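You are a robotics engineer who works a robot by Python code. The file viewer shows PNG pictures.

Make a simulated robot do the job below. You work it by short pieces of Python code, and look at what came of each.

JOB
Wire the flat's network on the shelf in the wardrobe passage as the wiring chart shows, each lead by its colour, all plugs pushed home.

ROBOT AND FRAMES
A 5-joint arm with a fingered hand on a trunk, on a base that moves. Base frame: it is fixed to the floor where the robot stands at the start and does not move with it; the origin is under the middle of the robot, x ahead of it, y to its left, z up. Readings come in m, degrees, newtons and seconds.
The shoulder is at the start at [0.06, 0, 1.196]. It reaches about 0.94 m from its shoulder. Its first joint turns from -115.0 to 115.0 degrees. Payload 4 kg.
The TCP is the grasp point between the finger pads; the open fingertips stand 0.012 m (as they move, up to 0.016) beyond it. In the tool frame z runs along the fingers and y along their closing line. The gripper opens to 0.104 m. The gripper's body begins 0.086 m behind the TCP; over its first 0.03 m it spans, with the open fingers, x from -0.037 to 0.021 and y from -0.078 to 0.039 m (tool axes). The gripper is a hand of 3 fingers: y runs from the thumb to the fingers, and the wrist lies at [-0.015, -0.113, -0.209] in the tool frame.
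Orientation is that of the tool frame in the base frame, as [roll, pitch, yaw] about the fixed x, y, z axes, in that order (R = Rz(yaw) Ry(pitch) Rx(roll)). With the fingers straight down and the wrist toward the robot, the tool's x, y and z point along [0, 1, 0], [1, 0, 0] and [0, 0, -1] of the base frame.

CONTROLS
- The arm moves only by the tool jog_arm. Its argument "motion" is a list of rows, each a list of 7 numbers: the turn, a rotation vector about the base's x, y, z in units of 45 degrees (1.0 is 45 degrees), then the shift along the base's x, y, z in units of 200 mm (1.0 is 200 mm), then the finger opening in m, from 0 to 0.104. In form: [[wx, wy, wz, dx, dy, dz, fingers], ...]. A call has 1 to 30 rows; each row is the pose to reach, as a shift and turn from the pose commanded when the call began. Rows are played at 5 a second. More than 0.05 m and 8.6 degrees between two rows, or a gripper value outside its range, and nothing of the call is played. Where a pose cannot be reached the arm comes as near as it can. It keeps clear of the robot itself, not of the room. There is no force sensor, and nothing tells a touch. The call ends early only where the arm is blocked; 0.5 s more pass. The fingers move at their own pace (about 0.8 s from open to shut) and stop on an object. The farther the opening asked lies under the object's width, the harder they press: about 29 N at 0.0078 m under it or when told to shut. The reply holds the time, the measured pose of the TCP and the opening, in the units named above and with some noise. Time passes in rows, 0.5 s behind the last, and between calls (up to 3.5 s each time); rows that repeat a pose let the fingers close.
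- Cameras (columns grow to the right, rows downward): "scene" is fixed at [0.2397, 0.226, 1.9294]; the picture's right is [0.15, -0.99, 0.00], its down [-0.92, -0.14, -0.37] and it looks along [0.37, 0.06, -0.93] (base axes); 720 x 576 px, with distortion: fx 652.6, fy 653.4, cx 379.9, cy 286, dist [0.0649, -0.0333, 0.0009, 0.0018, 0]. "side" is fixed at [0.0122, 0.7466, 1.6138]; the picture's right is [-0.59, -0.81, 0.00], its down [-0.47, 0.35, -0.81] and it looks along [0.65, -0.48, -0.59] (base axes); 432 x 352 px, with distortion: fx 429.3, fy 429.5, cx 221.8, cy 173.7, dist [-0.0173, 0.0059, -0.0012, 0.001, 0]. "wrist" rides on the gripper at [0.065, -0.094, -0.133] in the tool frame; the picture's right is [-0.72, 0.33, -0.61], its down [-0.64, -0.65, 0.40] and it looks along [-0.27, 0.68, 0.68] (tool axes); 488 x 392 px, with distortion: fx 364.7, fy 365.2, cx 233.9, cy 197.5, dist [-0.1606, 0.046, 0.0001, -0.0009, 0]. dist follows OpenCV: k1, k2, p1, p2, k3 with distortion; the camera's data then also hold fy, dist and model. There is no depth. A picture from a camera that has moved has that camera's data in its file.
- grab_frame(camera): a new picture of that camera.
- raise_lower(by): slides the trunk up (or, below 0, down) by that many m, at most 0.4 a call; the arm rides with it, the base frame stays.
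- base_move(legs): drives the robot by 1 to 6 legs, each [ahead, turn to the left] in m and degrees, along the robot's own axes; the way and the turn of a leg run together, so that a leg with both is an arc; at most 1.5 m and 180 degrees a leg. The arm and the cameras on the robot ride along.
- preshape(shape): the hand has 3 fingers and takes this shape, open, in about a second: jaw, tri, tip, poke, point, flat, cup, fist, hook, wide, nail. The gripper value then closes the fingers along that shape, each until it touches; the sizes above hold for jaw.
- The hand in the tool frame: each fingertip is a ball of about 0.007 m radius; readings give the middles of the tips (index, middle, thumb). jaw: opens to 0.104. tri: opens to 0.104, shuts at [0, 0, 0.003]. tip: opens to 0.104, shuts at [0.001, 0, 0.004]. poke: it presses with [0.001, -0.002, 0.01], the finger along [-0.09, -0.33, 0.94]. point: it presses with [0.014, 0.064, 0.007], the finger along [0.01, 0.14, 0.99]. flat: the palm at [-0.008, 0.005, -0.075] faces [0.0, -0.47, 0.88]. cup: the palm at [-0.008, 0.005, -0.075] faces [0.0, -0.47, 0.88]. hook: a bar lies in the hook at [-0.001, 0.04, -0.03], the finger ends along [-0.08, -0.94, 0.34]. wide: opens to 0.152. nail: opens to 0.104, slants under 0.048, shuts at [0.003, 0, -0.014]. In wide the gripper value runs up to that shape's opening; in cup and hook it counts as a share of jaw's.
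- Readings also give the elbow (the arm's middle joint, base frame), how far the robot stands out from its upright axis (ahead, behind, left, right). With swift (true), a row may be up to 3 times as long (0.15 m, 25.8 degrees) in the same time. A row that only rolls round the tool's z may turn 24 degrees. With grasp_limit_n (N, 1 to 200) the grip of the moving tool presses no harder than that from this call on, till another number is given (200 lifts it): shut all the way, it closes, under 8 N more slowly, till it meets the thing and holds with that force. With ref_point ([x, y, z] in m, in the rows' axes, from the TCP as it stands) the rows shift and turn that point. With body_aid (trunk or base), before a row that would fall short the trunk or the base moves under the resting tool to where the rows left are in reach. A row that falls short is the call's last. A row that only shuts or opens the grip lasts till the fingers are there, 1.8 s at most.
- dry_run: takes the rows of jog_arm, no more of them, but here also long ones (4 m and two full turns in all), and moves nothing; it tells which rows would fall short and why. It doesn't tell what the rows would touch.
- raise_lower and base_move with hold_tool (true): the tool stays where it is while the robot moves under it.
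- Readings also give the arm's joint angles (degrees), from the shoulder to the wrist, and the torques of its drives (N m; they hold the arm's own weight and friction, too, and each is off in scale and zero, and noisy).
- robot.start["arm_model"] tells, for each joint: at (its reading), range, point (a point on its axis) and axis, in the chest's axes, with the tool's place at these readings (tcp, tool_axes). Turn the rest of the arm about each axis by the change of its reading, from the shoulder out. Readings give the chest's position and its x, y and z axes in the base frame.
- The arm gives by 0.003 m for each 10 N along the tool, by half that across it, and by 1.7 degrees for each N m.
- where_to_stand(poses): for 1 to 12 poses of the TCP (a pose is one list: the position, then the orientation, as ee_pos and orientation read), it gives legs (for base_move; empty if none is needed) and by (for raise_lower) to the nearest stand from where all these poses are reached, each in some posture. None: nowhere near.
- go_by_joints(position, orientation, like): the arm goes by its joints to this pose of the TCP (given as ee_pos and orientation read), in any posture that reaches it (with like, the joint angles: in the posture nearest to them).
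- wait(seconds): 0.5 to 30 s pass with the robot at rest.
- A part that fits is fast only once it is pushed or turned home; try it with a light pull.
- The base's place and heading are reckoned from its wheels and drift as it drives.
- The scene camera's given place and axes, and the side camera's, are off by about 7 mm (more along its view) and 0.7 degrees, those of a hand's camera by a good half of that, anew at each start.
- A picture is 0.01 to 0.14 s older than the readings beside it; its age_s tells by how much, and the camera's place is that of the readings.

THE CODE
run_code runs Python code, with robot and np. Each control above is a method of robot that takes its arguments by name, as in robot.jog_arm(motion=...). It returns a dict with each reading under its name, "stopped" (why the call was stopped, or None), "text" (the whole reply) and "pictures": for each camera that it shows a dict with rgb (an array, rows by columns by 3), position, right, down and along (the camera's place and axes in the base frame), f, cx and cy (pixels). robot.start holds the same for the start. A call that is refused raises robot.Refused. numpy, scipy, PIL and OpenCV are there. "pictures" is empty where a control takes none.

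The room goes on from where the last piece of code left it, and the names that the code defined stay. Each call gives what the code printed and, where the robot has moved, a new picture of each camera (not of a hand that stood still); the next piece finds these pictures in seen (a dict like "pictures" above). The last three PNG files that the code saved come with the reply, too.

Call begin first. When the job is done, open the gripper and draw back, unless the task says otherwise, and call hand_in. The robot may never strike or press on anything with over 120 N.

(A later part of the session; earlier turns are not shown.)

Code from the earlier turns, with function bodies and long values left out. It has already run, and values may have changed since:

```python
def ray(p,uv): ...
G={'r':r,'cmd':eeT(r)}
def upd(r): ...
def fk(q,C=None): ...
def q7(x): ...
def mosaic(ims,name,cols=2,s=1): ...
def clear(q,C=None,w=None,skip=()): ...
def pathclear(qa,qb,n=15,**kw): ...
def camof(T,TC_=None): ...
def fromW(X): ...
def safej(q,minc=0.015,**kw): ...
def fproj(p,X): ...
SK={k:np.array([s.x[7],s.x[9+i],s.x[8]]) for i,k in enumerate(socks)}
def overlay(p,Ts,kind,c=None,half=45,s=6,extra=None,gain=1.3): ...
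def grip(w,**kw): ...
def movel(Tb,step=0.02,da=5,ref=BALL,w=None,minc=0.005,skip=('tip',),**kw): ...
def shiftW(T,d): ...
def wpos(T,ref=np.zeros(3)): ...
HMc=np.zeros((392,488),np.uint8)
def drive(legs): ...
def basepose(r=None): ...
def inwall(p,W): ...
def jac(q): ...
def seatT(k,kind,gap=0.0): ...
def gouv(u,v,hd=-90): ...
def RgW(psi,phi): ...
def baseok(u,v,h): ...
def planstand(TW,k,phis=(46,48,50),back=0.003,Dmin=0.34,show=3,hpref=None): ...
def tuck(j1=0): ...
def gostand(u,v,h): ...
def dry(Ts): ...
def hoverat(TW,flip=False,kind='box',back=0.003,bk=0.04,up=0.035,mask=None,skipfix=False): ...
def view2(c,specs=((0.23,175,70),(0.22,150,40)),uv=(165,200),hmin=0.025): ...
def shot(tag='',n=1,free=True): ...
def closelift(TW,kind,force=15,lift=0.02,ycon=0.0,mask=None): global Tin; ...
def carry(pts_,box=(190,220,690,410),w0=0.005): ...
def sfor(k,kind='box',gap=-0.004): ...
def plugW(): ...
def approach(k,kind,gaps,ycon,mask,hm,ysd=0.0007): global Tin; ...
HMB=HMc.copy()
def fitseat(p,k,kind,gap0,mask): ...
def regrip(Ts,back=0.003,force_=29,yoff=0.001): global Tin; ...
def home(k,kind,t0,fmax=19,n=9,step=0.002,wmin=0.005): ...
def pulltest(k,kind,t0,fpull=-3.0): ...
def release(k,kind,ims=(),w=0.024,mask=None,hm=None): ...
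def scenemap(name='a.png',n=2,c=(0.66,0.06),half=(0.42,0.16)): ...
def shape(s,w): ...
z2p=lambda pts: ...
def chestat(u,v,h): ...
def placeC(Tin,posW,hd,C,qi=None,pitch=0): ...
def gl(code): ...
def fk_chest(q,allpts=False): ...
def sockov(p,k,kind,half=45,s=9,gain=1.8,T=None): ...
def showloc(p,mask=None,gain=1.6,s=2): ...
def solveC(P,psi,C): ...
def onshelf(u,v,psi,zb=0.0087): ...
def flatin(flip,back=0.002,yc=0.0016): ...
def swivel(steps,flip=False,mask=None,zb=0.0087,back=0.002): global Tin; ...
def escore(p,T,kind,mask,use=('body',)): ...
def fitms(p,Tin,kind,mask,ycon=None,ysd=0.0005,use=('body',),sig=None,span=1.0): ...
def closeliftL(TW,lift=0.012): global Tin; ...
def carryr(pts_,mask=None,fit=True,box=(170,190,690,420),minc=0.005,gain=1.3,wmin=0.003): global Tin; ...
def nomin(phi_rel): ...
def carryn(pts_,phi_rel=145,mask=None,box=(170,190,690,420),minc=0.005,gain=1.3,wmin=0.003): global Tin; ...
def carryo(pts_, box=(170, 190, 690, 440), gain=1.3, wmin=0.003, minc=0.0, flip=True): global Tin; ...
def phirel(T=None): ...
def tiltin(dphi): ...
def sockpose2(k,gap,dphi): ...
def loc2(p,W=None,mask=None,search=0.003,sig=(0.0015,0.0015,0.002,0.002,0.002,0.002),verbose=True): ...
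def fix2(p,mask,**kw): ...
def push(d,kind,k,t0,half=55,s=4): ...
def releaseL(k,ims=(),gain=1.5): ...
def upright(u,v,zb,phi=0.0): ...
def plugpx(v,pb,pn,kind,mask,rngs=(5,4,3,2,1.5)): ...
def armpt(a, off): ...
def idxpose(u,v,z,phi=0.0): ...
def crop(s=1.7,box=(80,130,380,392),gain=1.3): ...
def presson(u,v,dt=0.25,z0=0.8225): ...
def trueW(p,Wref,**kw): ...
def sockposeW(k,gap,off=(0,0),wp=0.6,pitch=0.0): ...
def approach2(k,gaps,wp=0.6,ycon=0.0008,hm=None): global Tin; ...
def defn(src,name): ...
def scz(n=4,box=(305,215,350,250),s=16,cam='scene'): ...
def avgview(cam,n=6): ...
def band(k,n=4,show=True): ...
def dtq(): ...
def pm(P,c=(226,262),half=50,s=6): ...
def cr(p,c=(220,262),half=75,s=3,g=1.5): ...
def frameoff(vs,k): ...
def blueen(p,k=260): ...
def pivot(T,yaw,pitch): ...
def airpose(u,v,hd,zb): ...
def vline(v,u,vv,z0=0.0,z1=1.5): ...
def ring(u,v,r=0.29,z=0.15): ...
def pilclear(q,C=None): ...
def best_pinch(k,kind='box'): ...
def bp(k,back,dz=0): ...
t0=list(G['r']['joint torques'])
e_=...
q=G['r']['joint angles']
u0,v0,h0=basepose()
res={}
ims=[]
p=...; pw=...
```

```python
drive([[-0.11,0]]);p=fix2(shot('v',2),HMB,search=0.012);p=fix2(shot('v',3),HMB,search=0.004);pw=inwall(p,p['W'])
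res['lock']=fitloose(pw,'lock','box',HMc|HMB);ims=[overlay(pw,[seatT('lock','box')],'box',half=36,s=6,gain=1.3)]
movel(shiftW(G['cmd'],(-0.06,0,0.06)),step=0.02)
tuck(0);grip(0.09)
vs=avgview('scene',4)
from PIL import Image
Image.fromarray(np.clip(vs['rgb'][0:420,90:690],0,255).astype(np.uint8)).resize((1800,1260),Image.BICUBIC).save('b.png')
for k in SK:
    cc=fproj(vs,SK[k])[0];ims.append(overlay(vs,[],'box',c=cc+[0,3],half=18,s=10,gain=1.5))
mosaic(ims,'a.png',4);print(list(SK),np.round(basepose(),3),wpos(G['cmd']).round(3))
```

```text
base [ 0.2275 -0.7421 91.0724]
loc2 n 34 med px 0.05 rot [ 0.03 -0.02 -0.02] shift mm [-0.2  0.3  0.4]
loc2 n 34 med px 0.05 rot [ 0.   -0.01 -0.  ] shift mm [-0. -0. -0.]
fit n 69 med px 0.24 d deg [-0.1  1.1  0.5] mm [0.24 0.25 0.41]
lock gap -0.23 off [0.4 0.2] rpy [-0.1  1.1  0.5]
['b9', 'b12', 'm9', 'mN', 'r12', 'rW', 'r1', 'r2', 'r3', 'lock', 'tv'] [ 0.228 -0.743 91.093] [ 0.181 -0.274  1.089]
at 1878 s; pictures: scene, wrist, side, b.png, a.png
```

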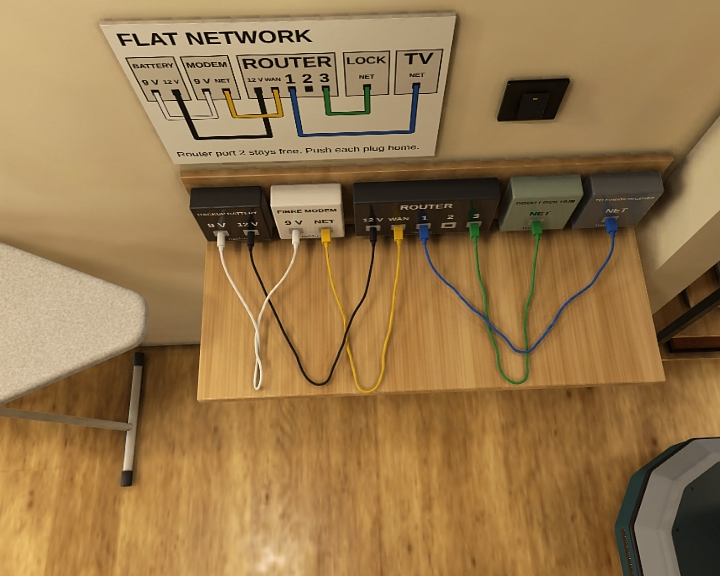

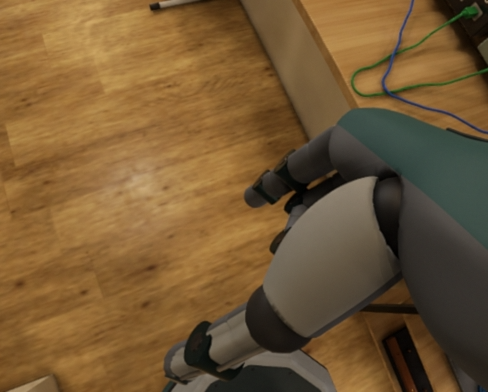

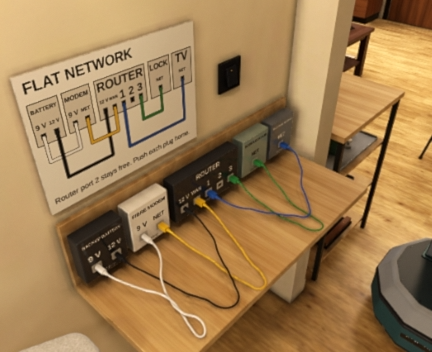

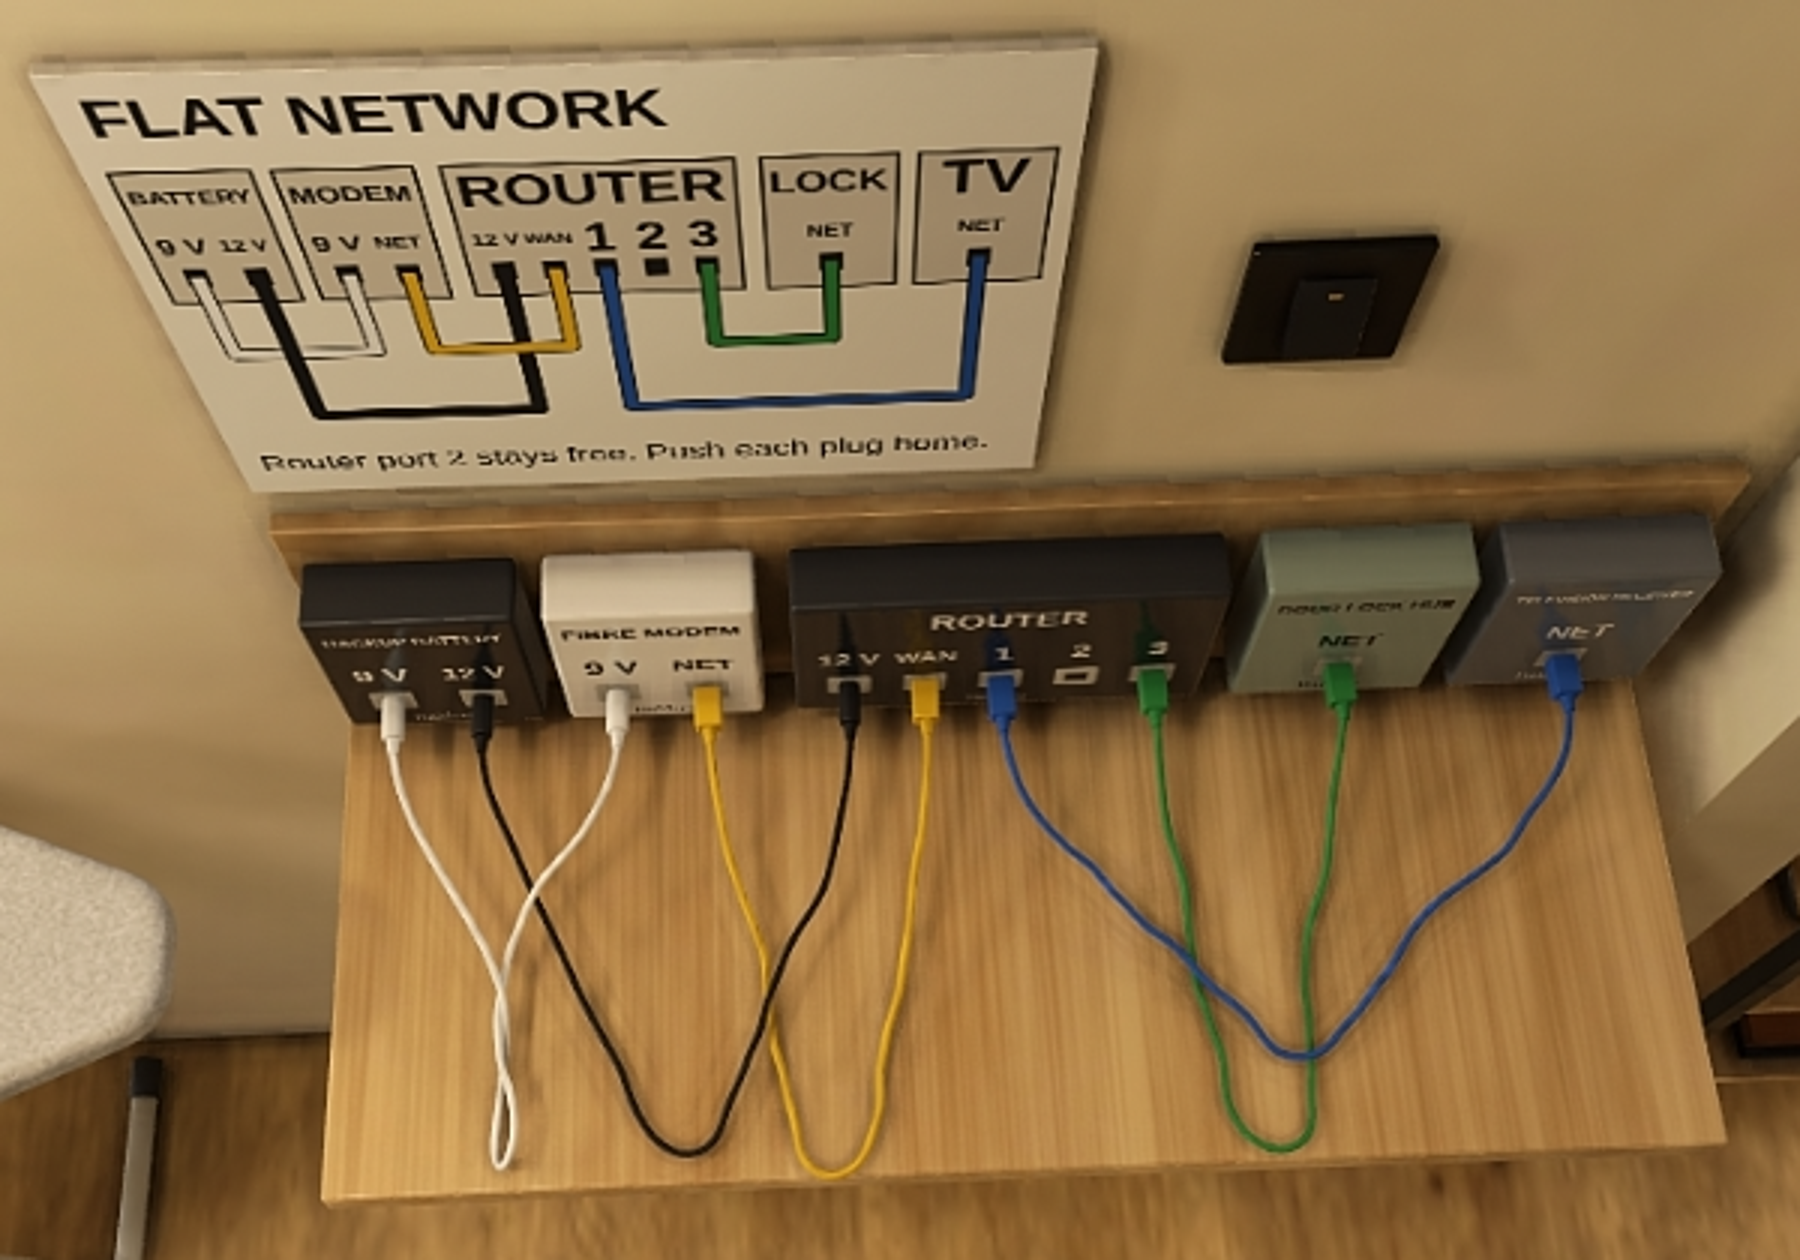

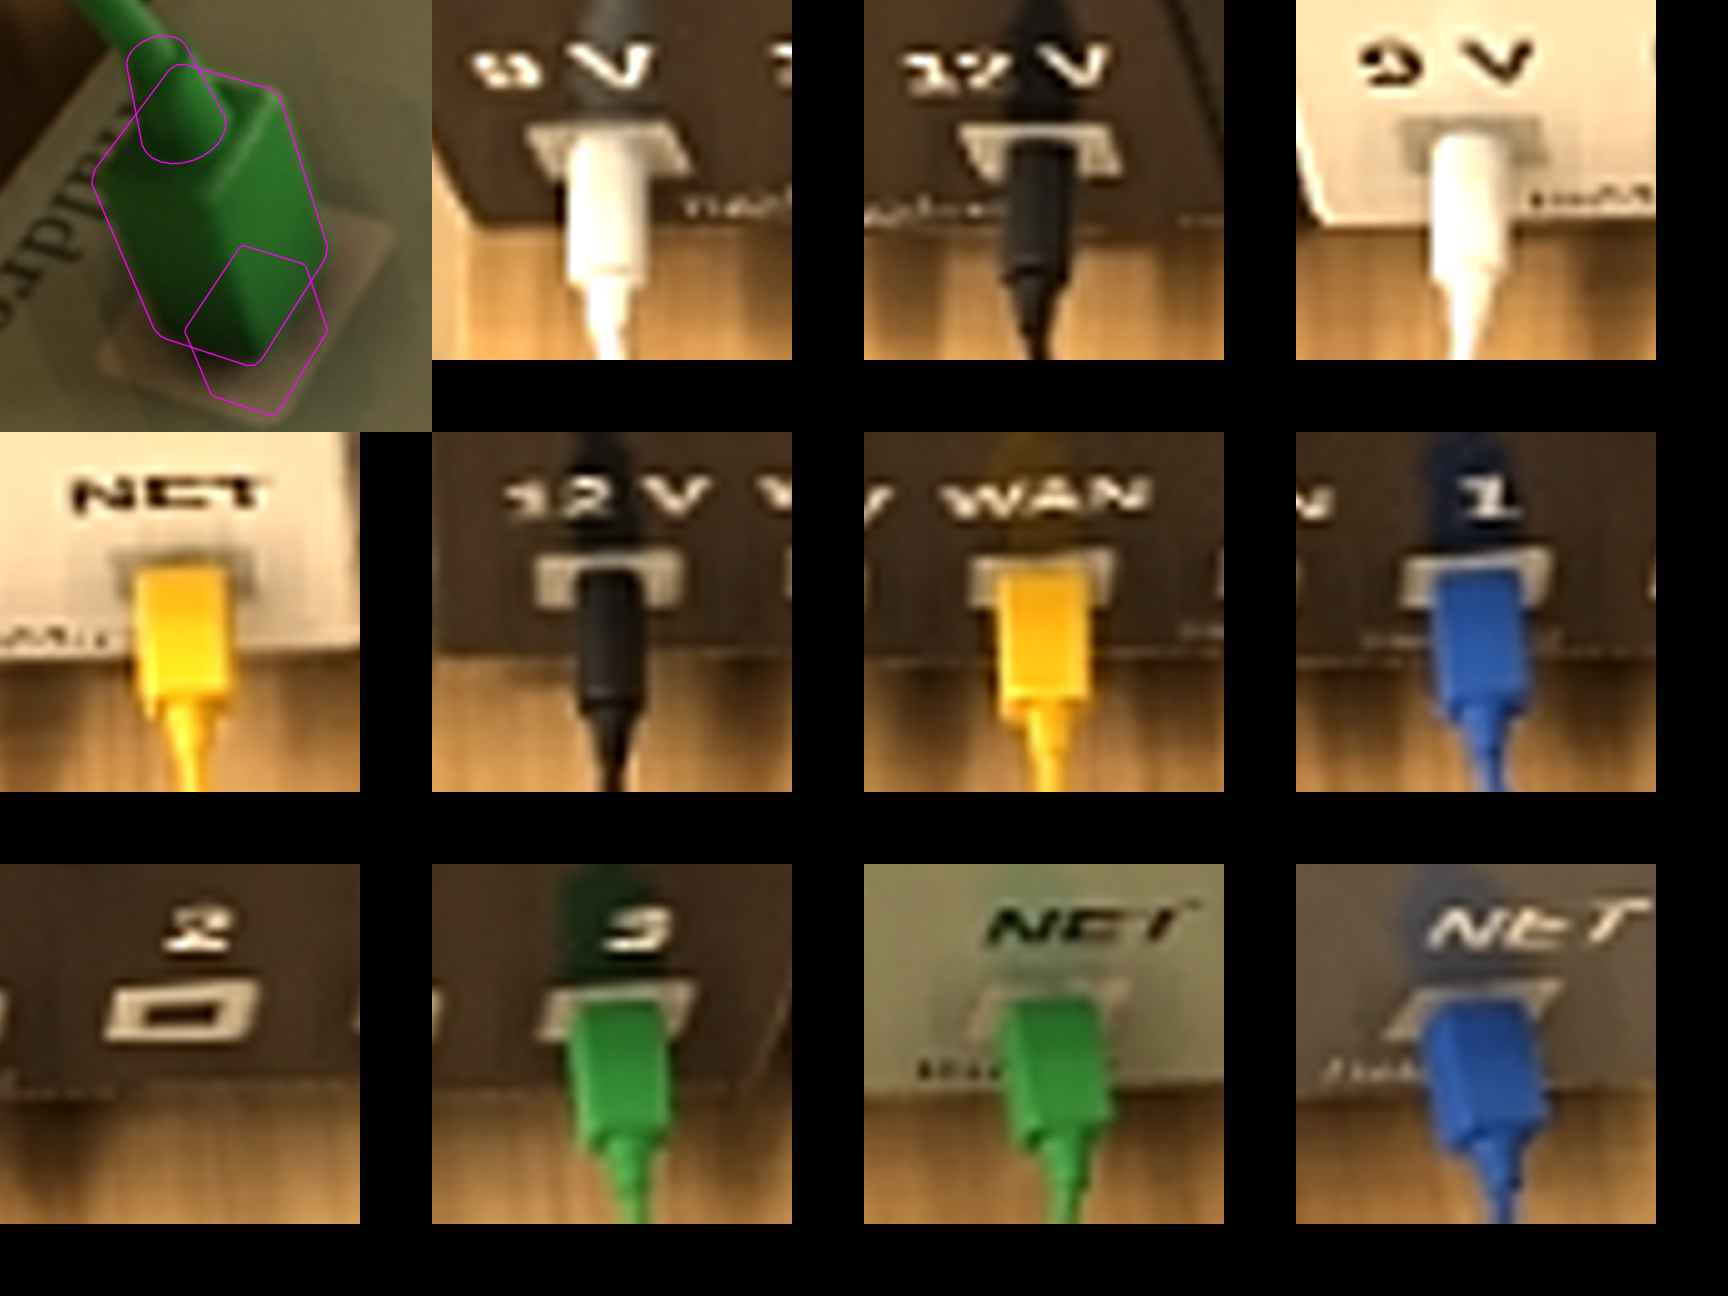

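```python
pc=camof(np.eye(4));o,d=ray(pc,(190,150))
ims=[]
for tgt in((-0.5,0.25,1.05),(-0.5,0.3,0.35)):
    X=fromW(tgt);best=None
    for j1 in(-10,0,10):
      for j6 in range(-60,61,10):
        for j7 in range(-160,161,10):
            q=q7([j1,-5,120,j6,j7]);T=fk(q);O=T[:3,:3]@o+T[:3,3];D=T[:3,:3]@d;D=D/np.linalg.norm(D);e=(X-O)/np.linalg.norm(X-O)
            c=np.degrees(np.arccos(np.clip(D@e,-1,1)))+abs(j7-60)*0.02
            if best is None or c<best[0]:best=(c,q)
    print(best,pathclear(G['r']['joint angles'],best[1]));safej(best[1],0.08);p=shot('w')
    im=np.clip(p['rgb'],0,255).astype(np.uint8);dn=np.array(p['down']);rt=np.array(p['right']);ang=np.degrees(np.arctan2(-rt[2],-dn[2]))
    ims.append(np.array(Image.fromarray(im).resize((732,588),Image.BICUBIC).rotate(-ang,expand=True,resample=Image.BICUBIC)))
H=max(i.shape[0] for i in ims);Image.fromarray(np.hstack([np.pad(i,((0,H-i.shape[0]),(0,0),(0,0))) for i in ims])).save('a.png')
```

```text
(np.float64(32.62660007583182), array([-10.,  -5.,   0., 120.,   0.,   0., -90.])) (0.396, 'tip-shelf')
(np.float64(18.917243572137263), array([-10.,  -5.,   0., 120.,   0.,  30., -90.])) (0.4612, 'upper-pillar')
at 1886 s; pictures: scene, wrist, side, a.png
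```

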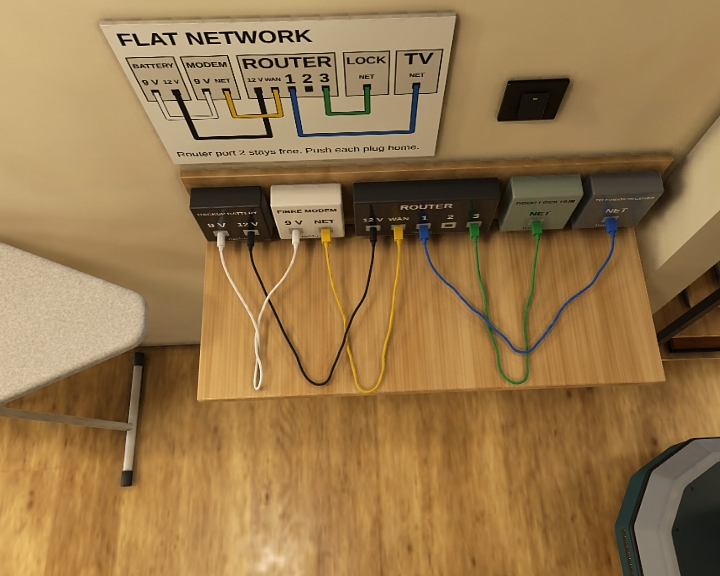

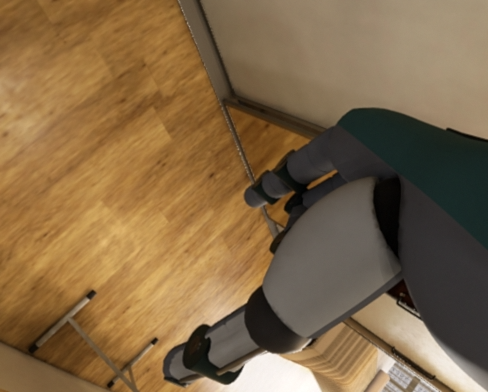

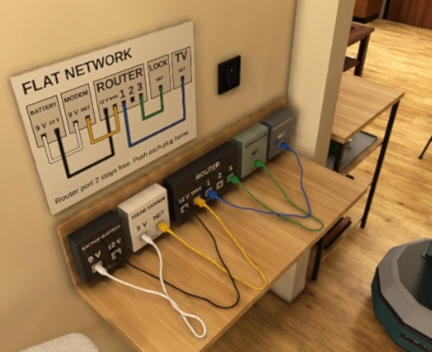

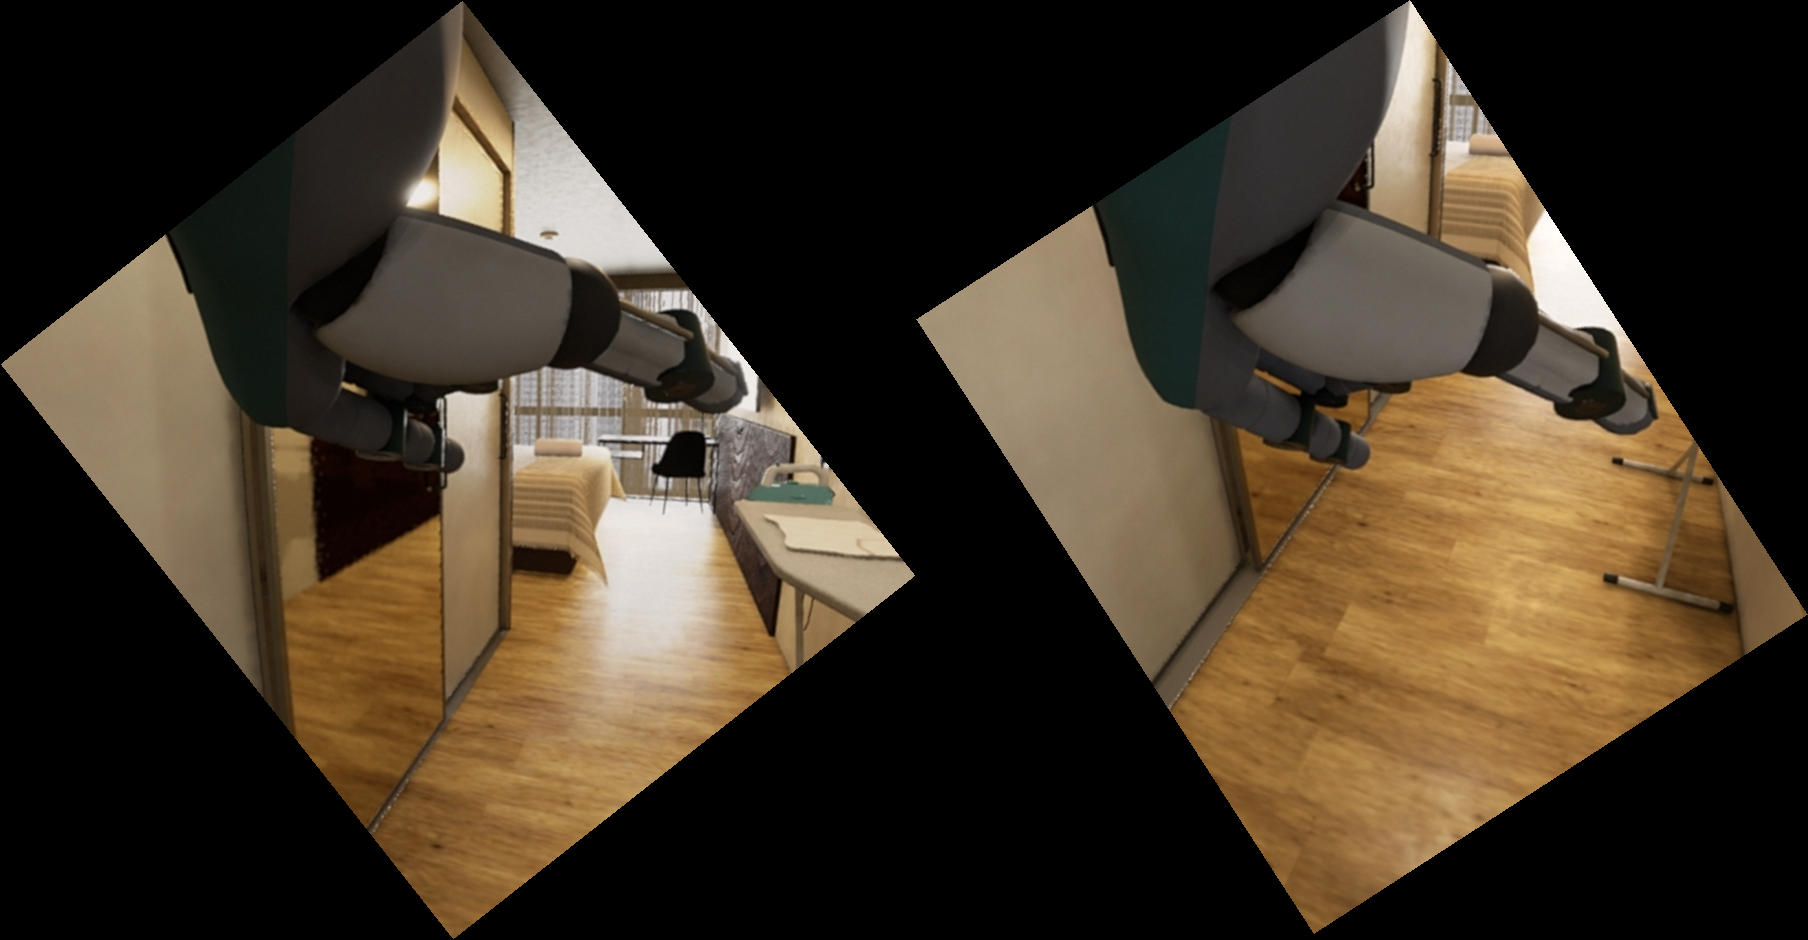

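```python
v1=avgview('scene',3)
tuck(0);grip(0.104);upd(robot.wait(seconds=8))
v2=avgview('scene',3)
for k in SK:
    x,y=np.round(fproj(v2,SK[k])[0]).astype(int);a=v1['rgb'][y-3:y+16,x-8:x+9].astype(np.float32).mean(2);b=v2['rgb'][y-3:y+16,x-8:x+9].astype(np.float32).mean(2)
    print(k,round(float(np.corrcoef(a.ravel(),b.ravel())[0,1]),4),end='; ')
print(G['r']['width'],clear(G['r']['joint angles']),G['r']['stopped'])
```

```text
b9 0.9987; b12 0.9984; m9 0.9987; mN 0.9964; r12 0.9991; rW 0.999; r1 0.9972; r2 0.9991; r3 0.9949; lock 0.9918; tv 0.9957; 0.0956 (0.3908, 'tip-shelf') None
at 1907 s; pictures: scene, wrist, side
```

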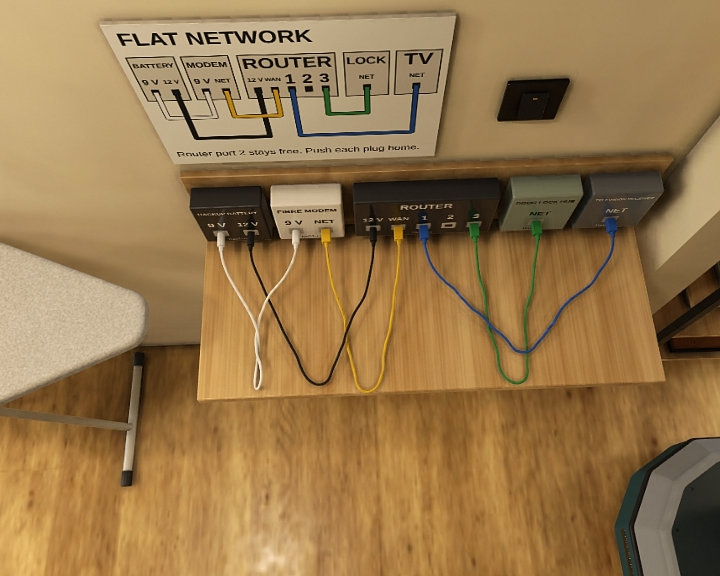

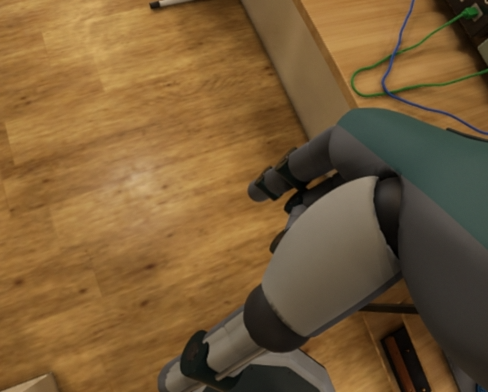

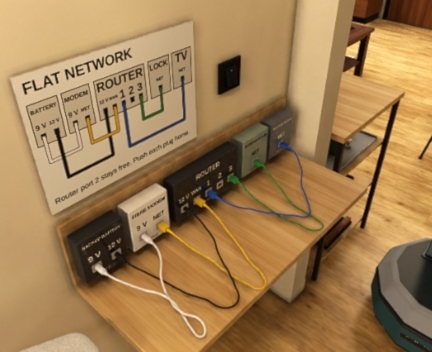

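Request:
hand_in()

```text
Handed in.
```

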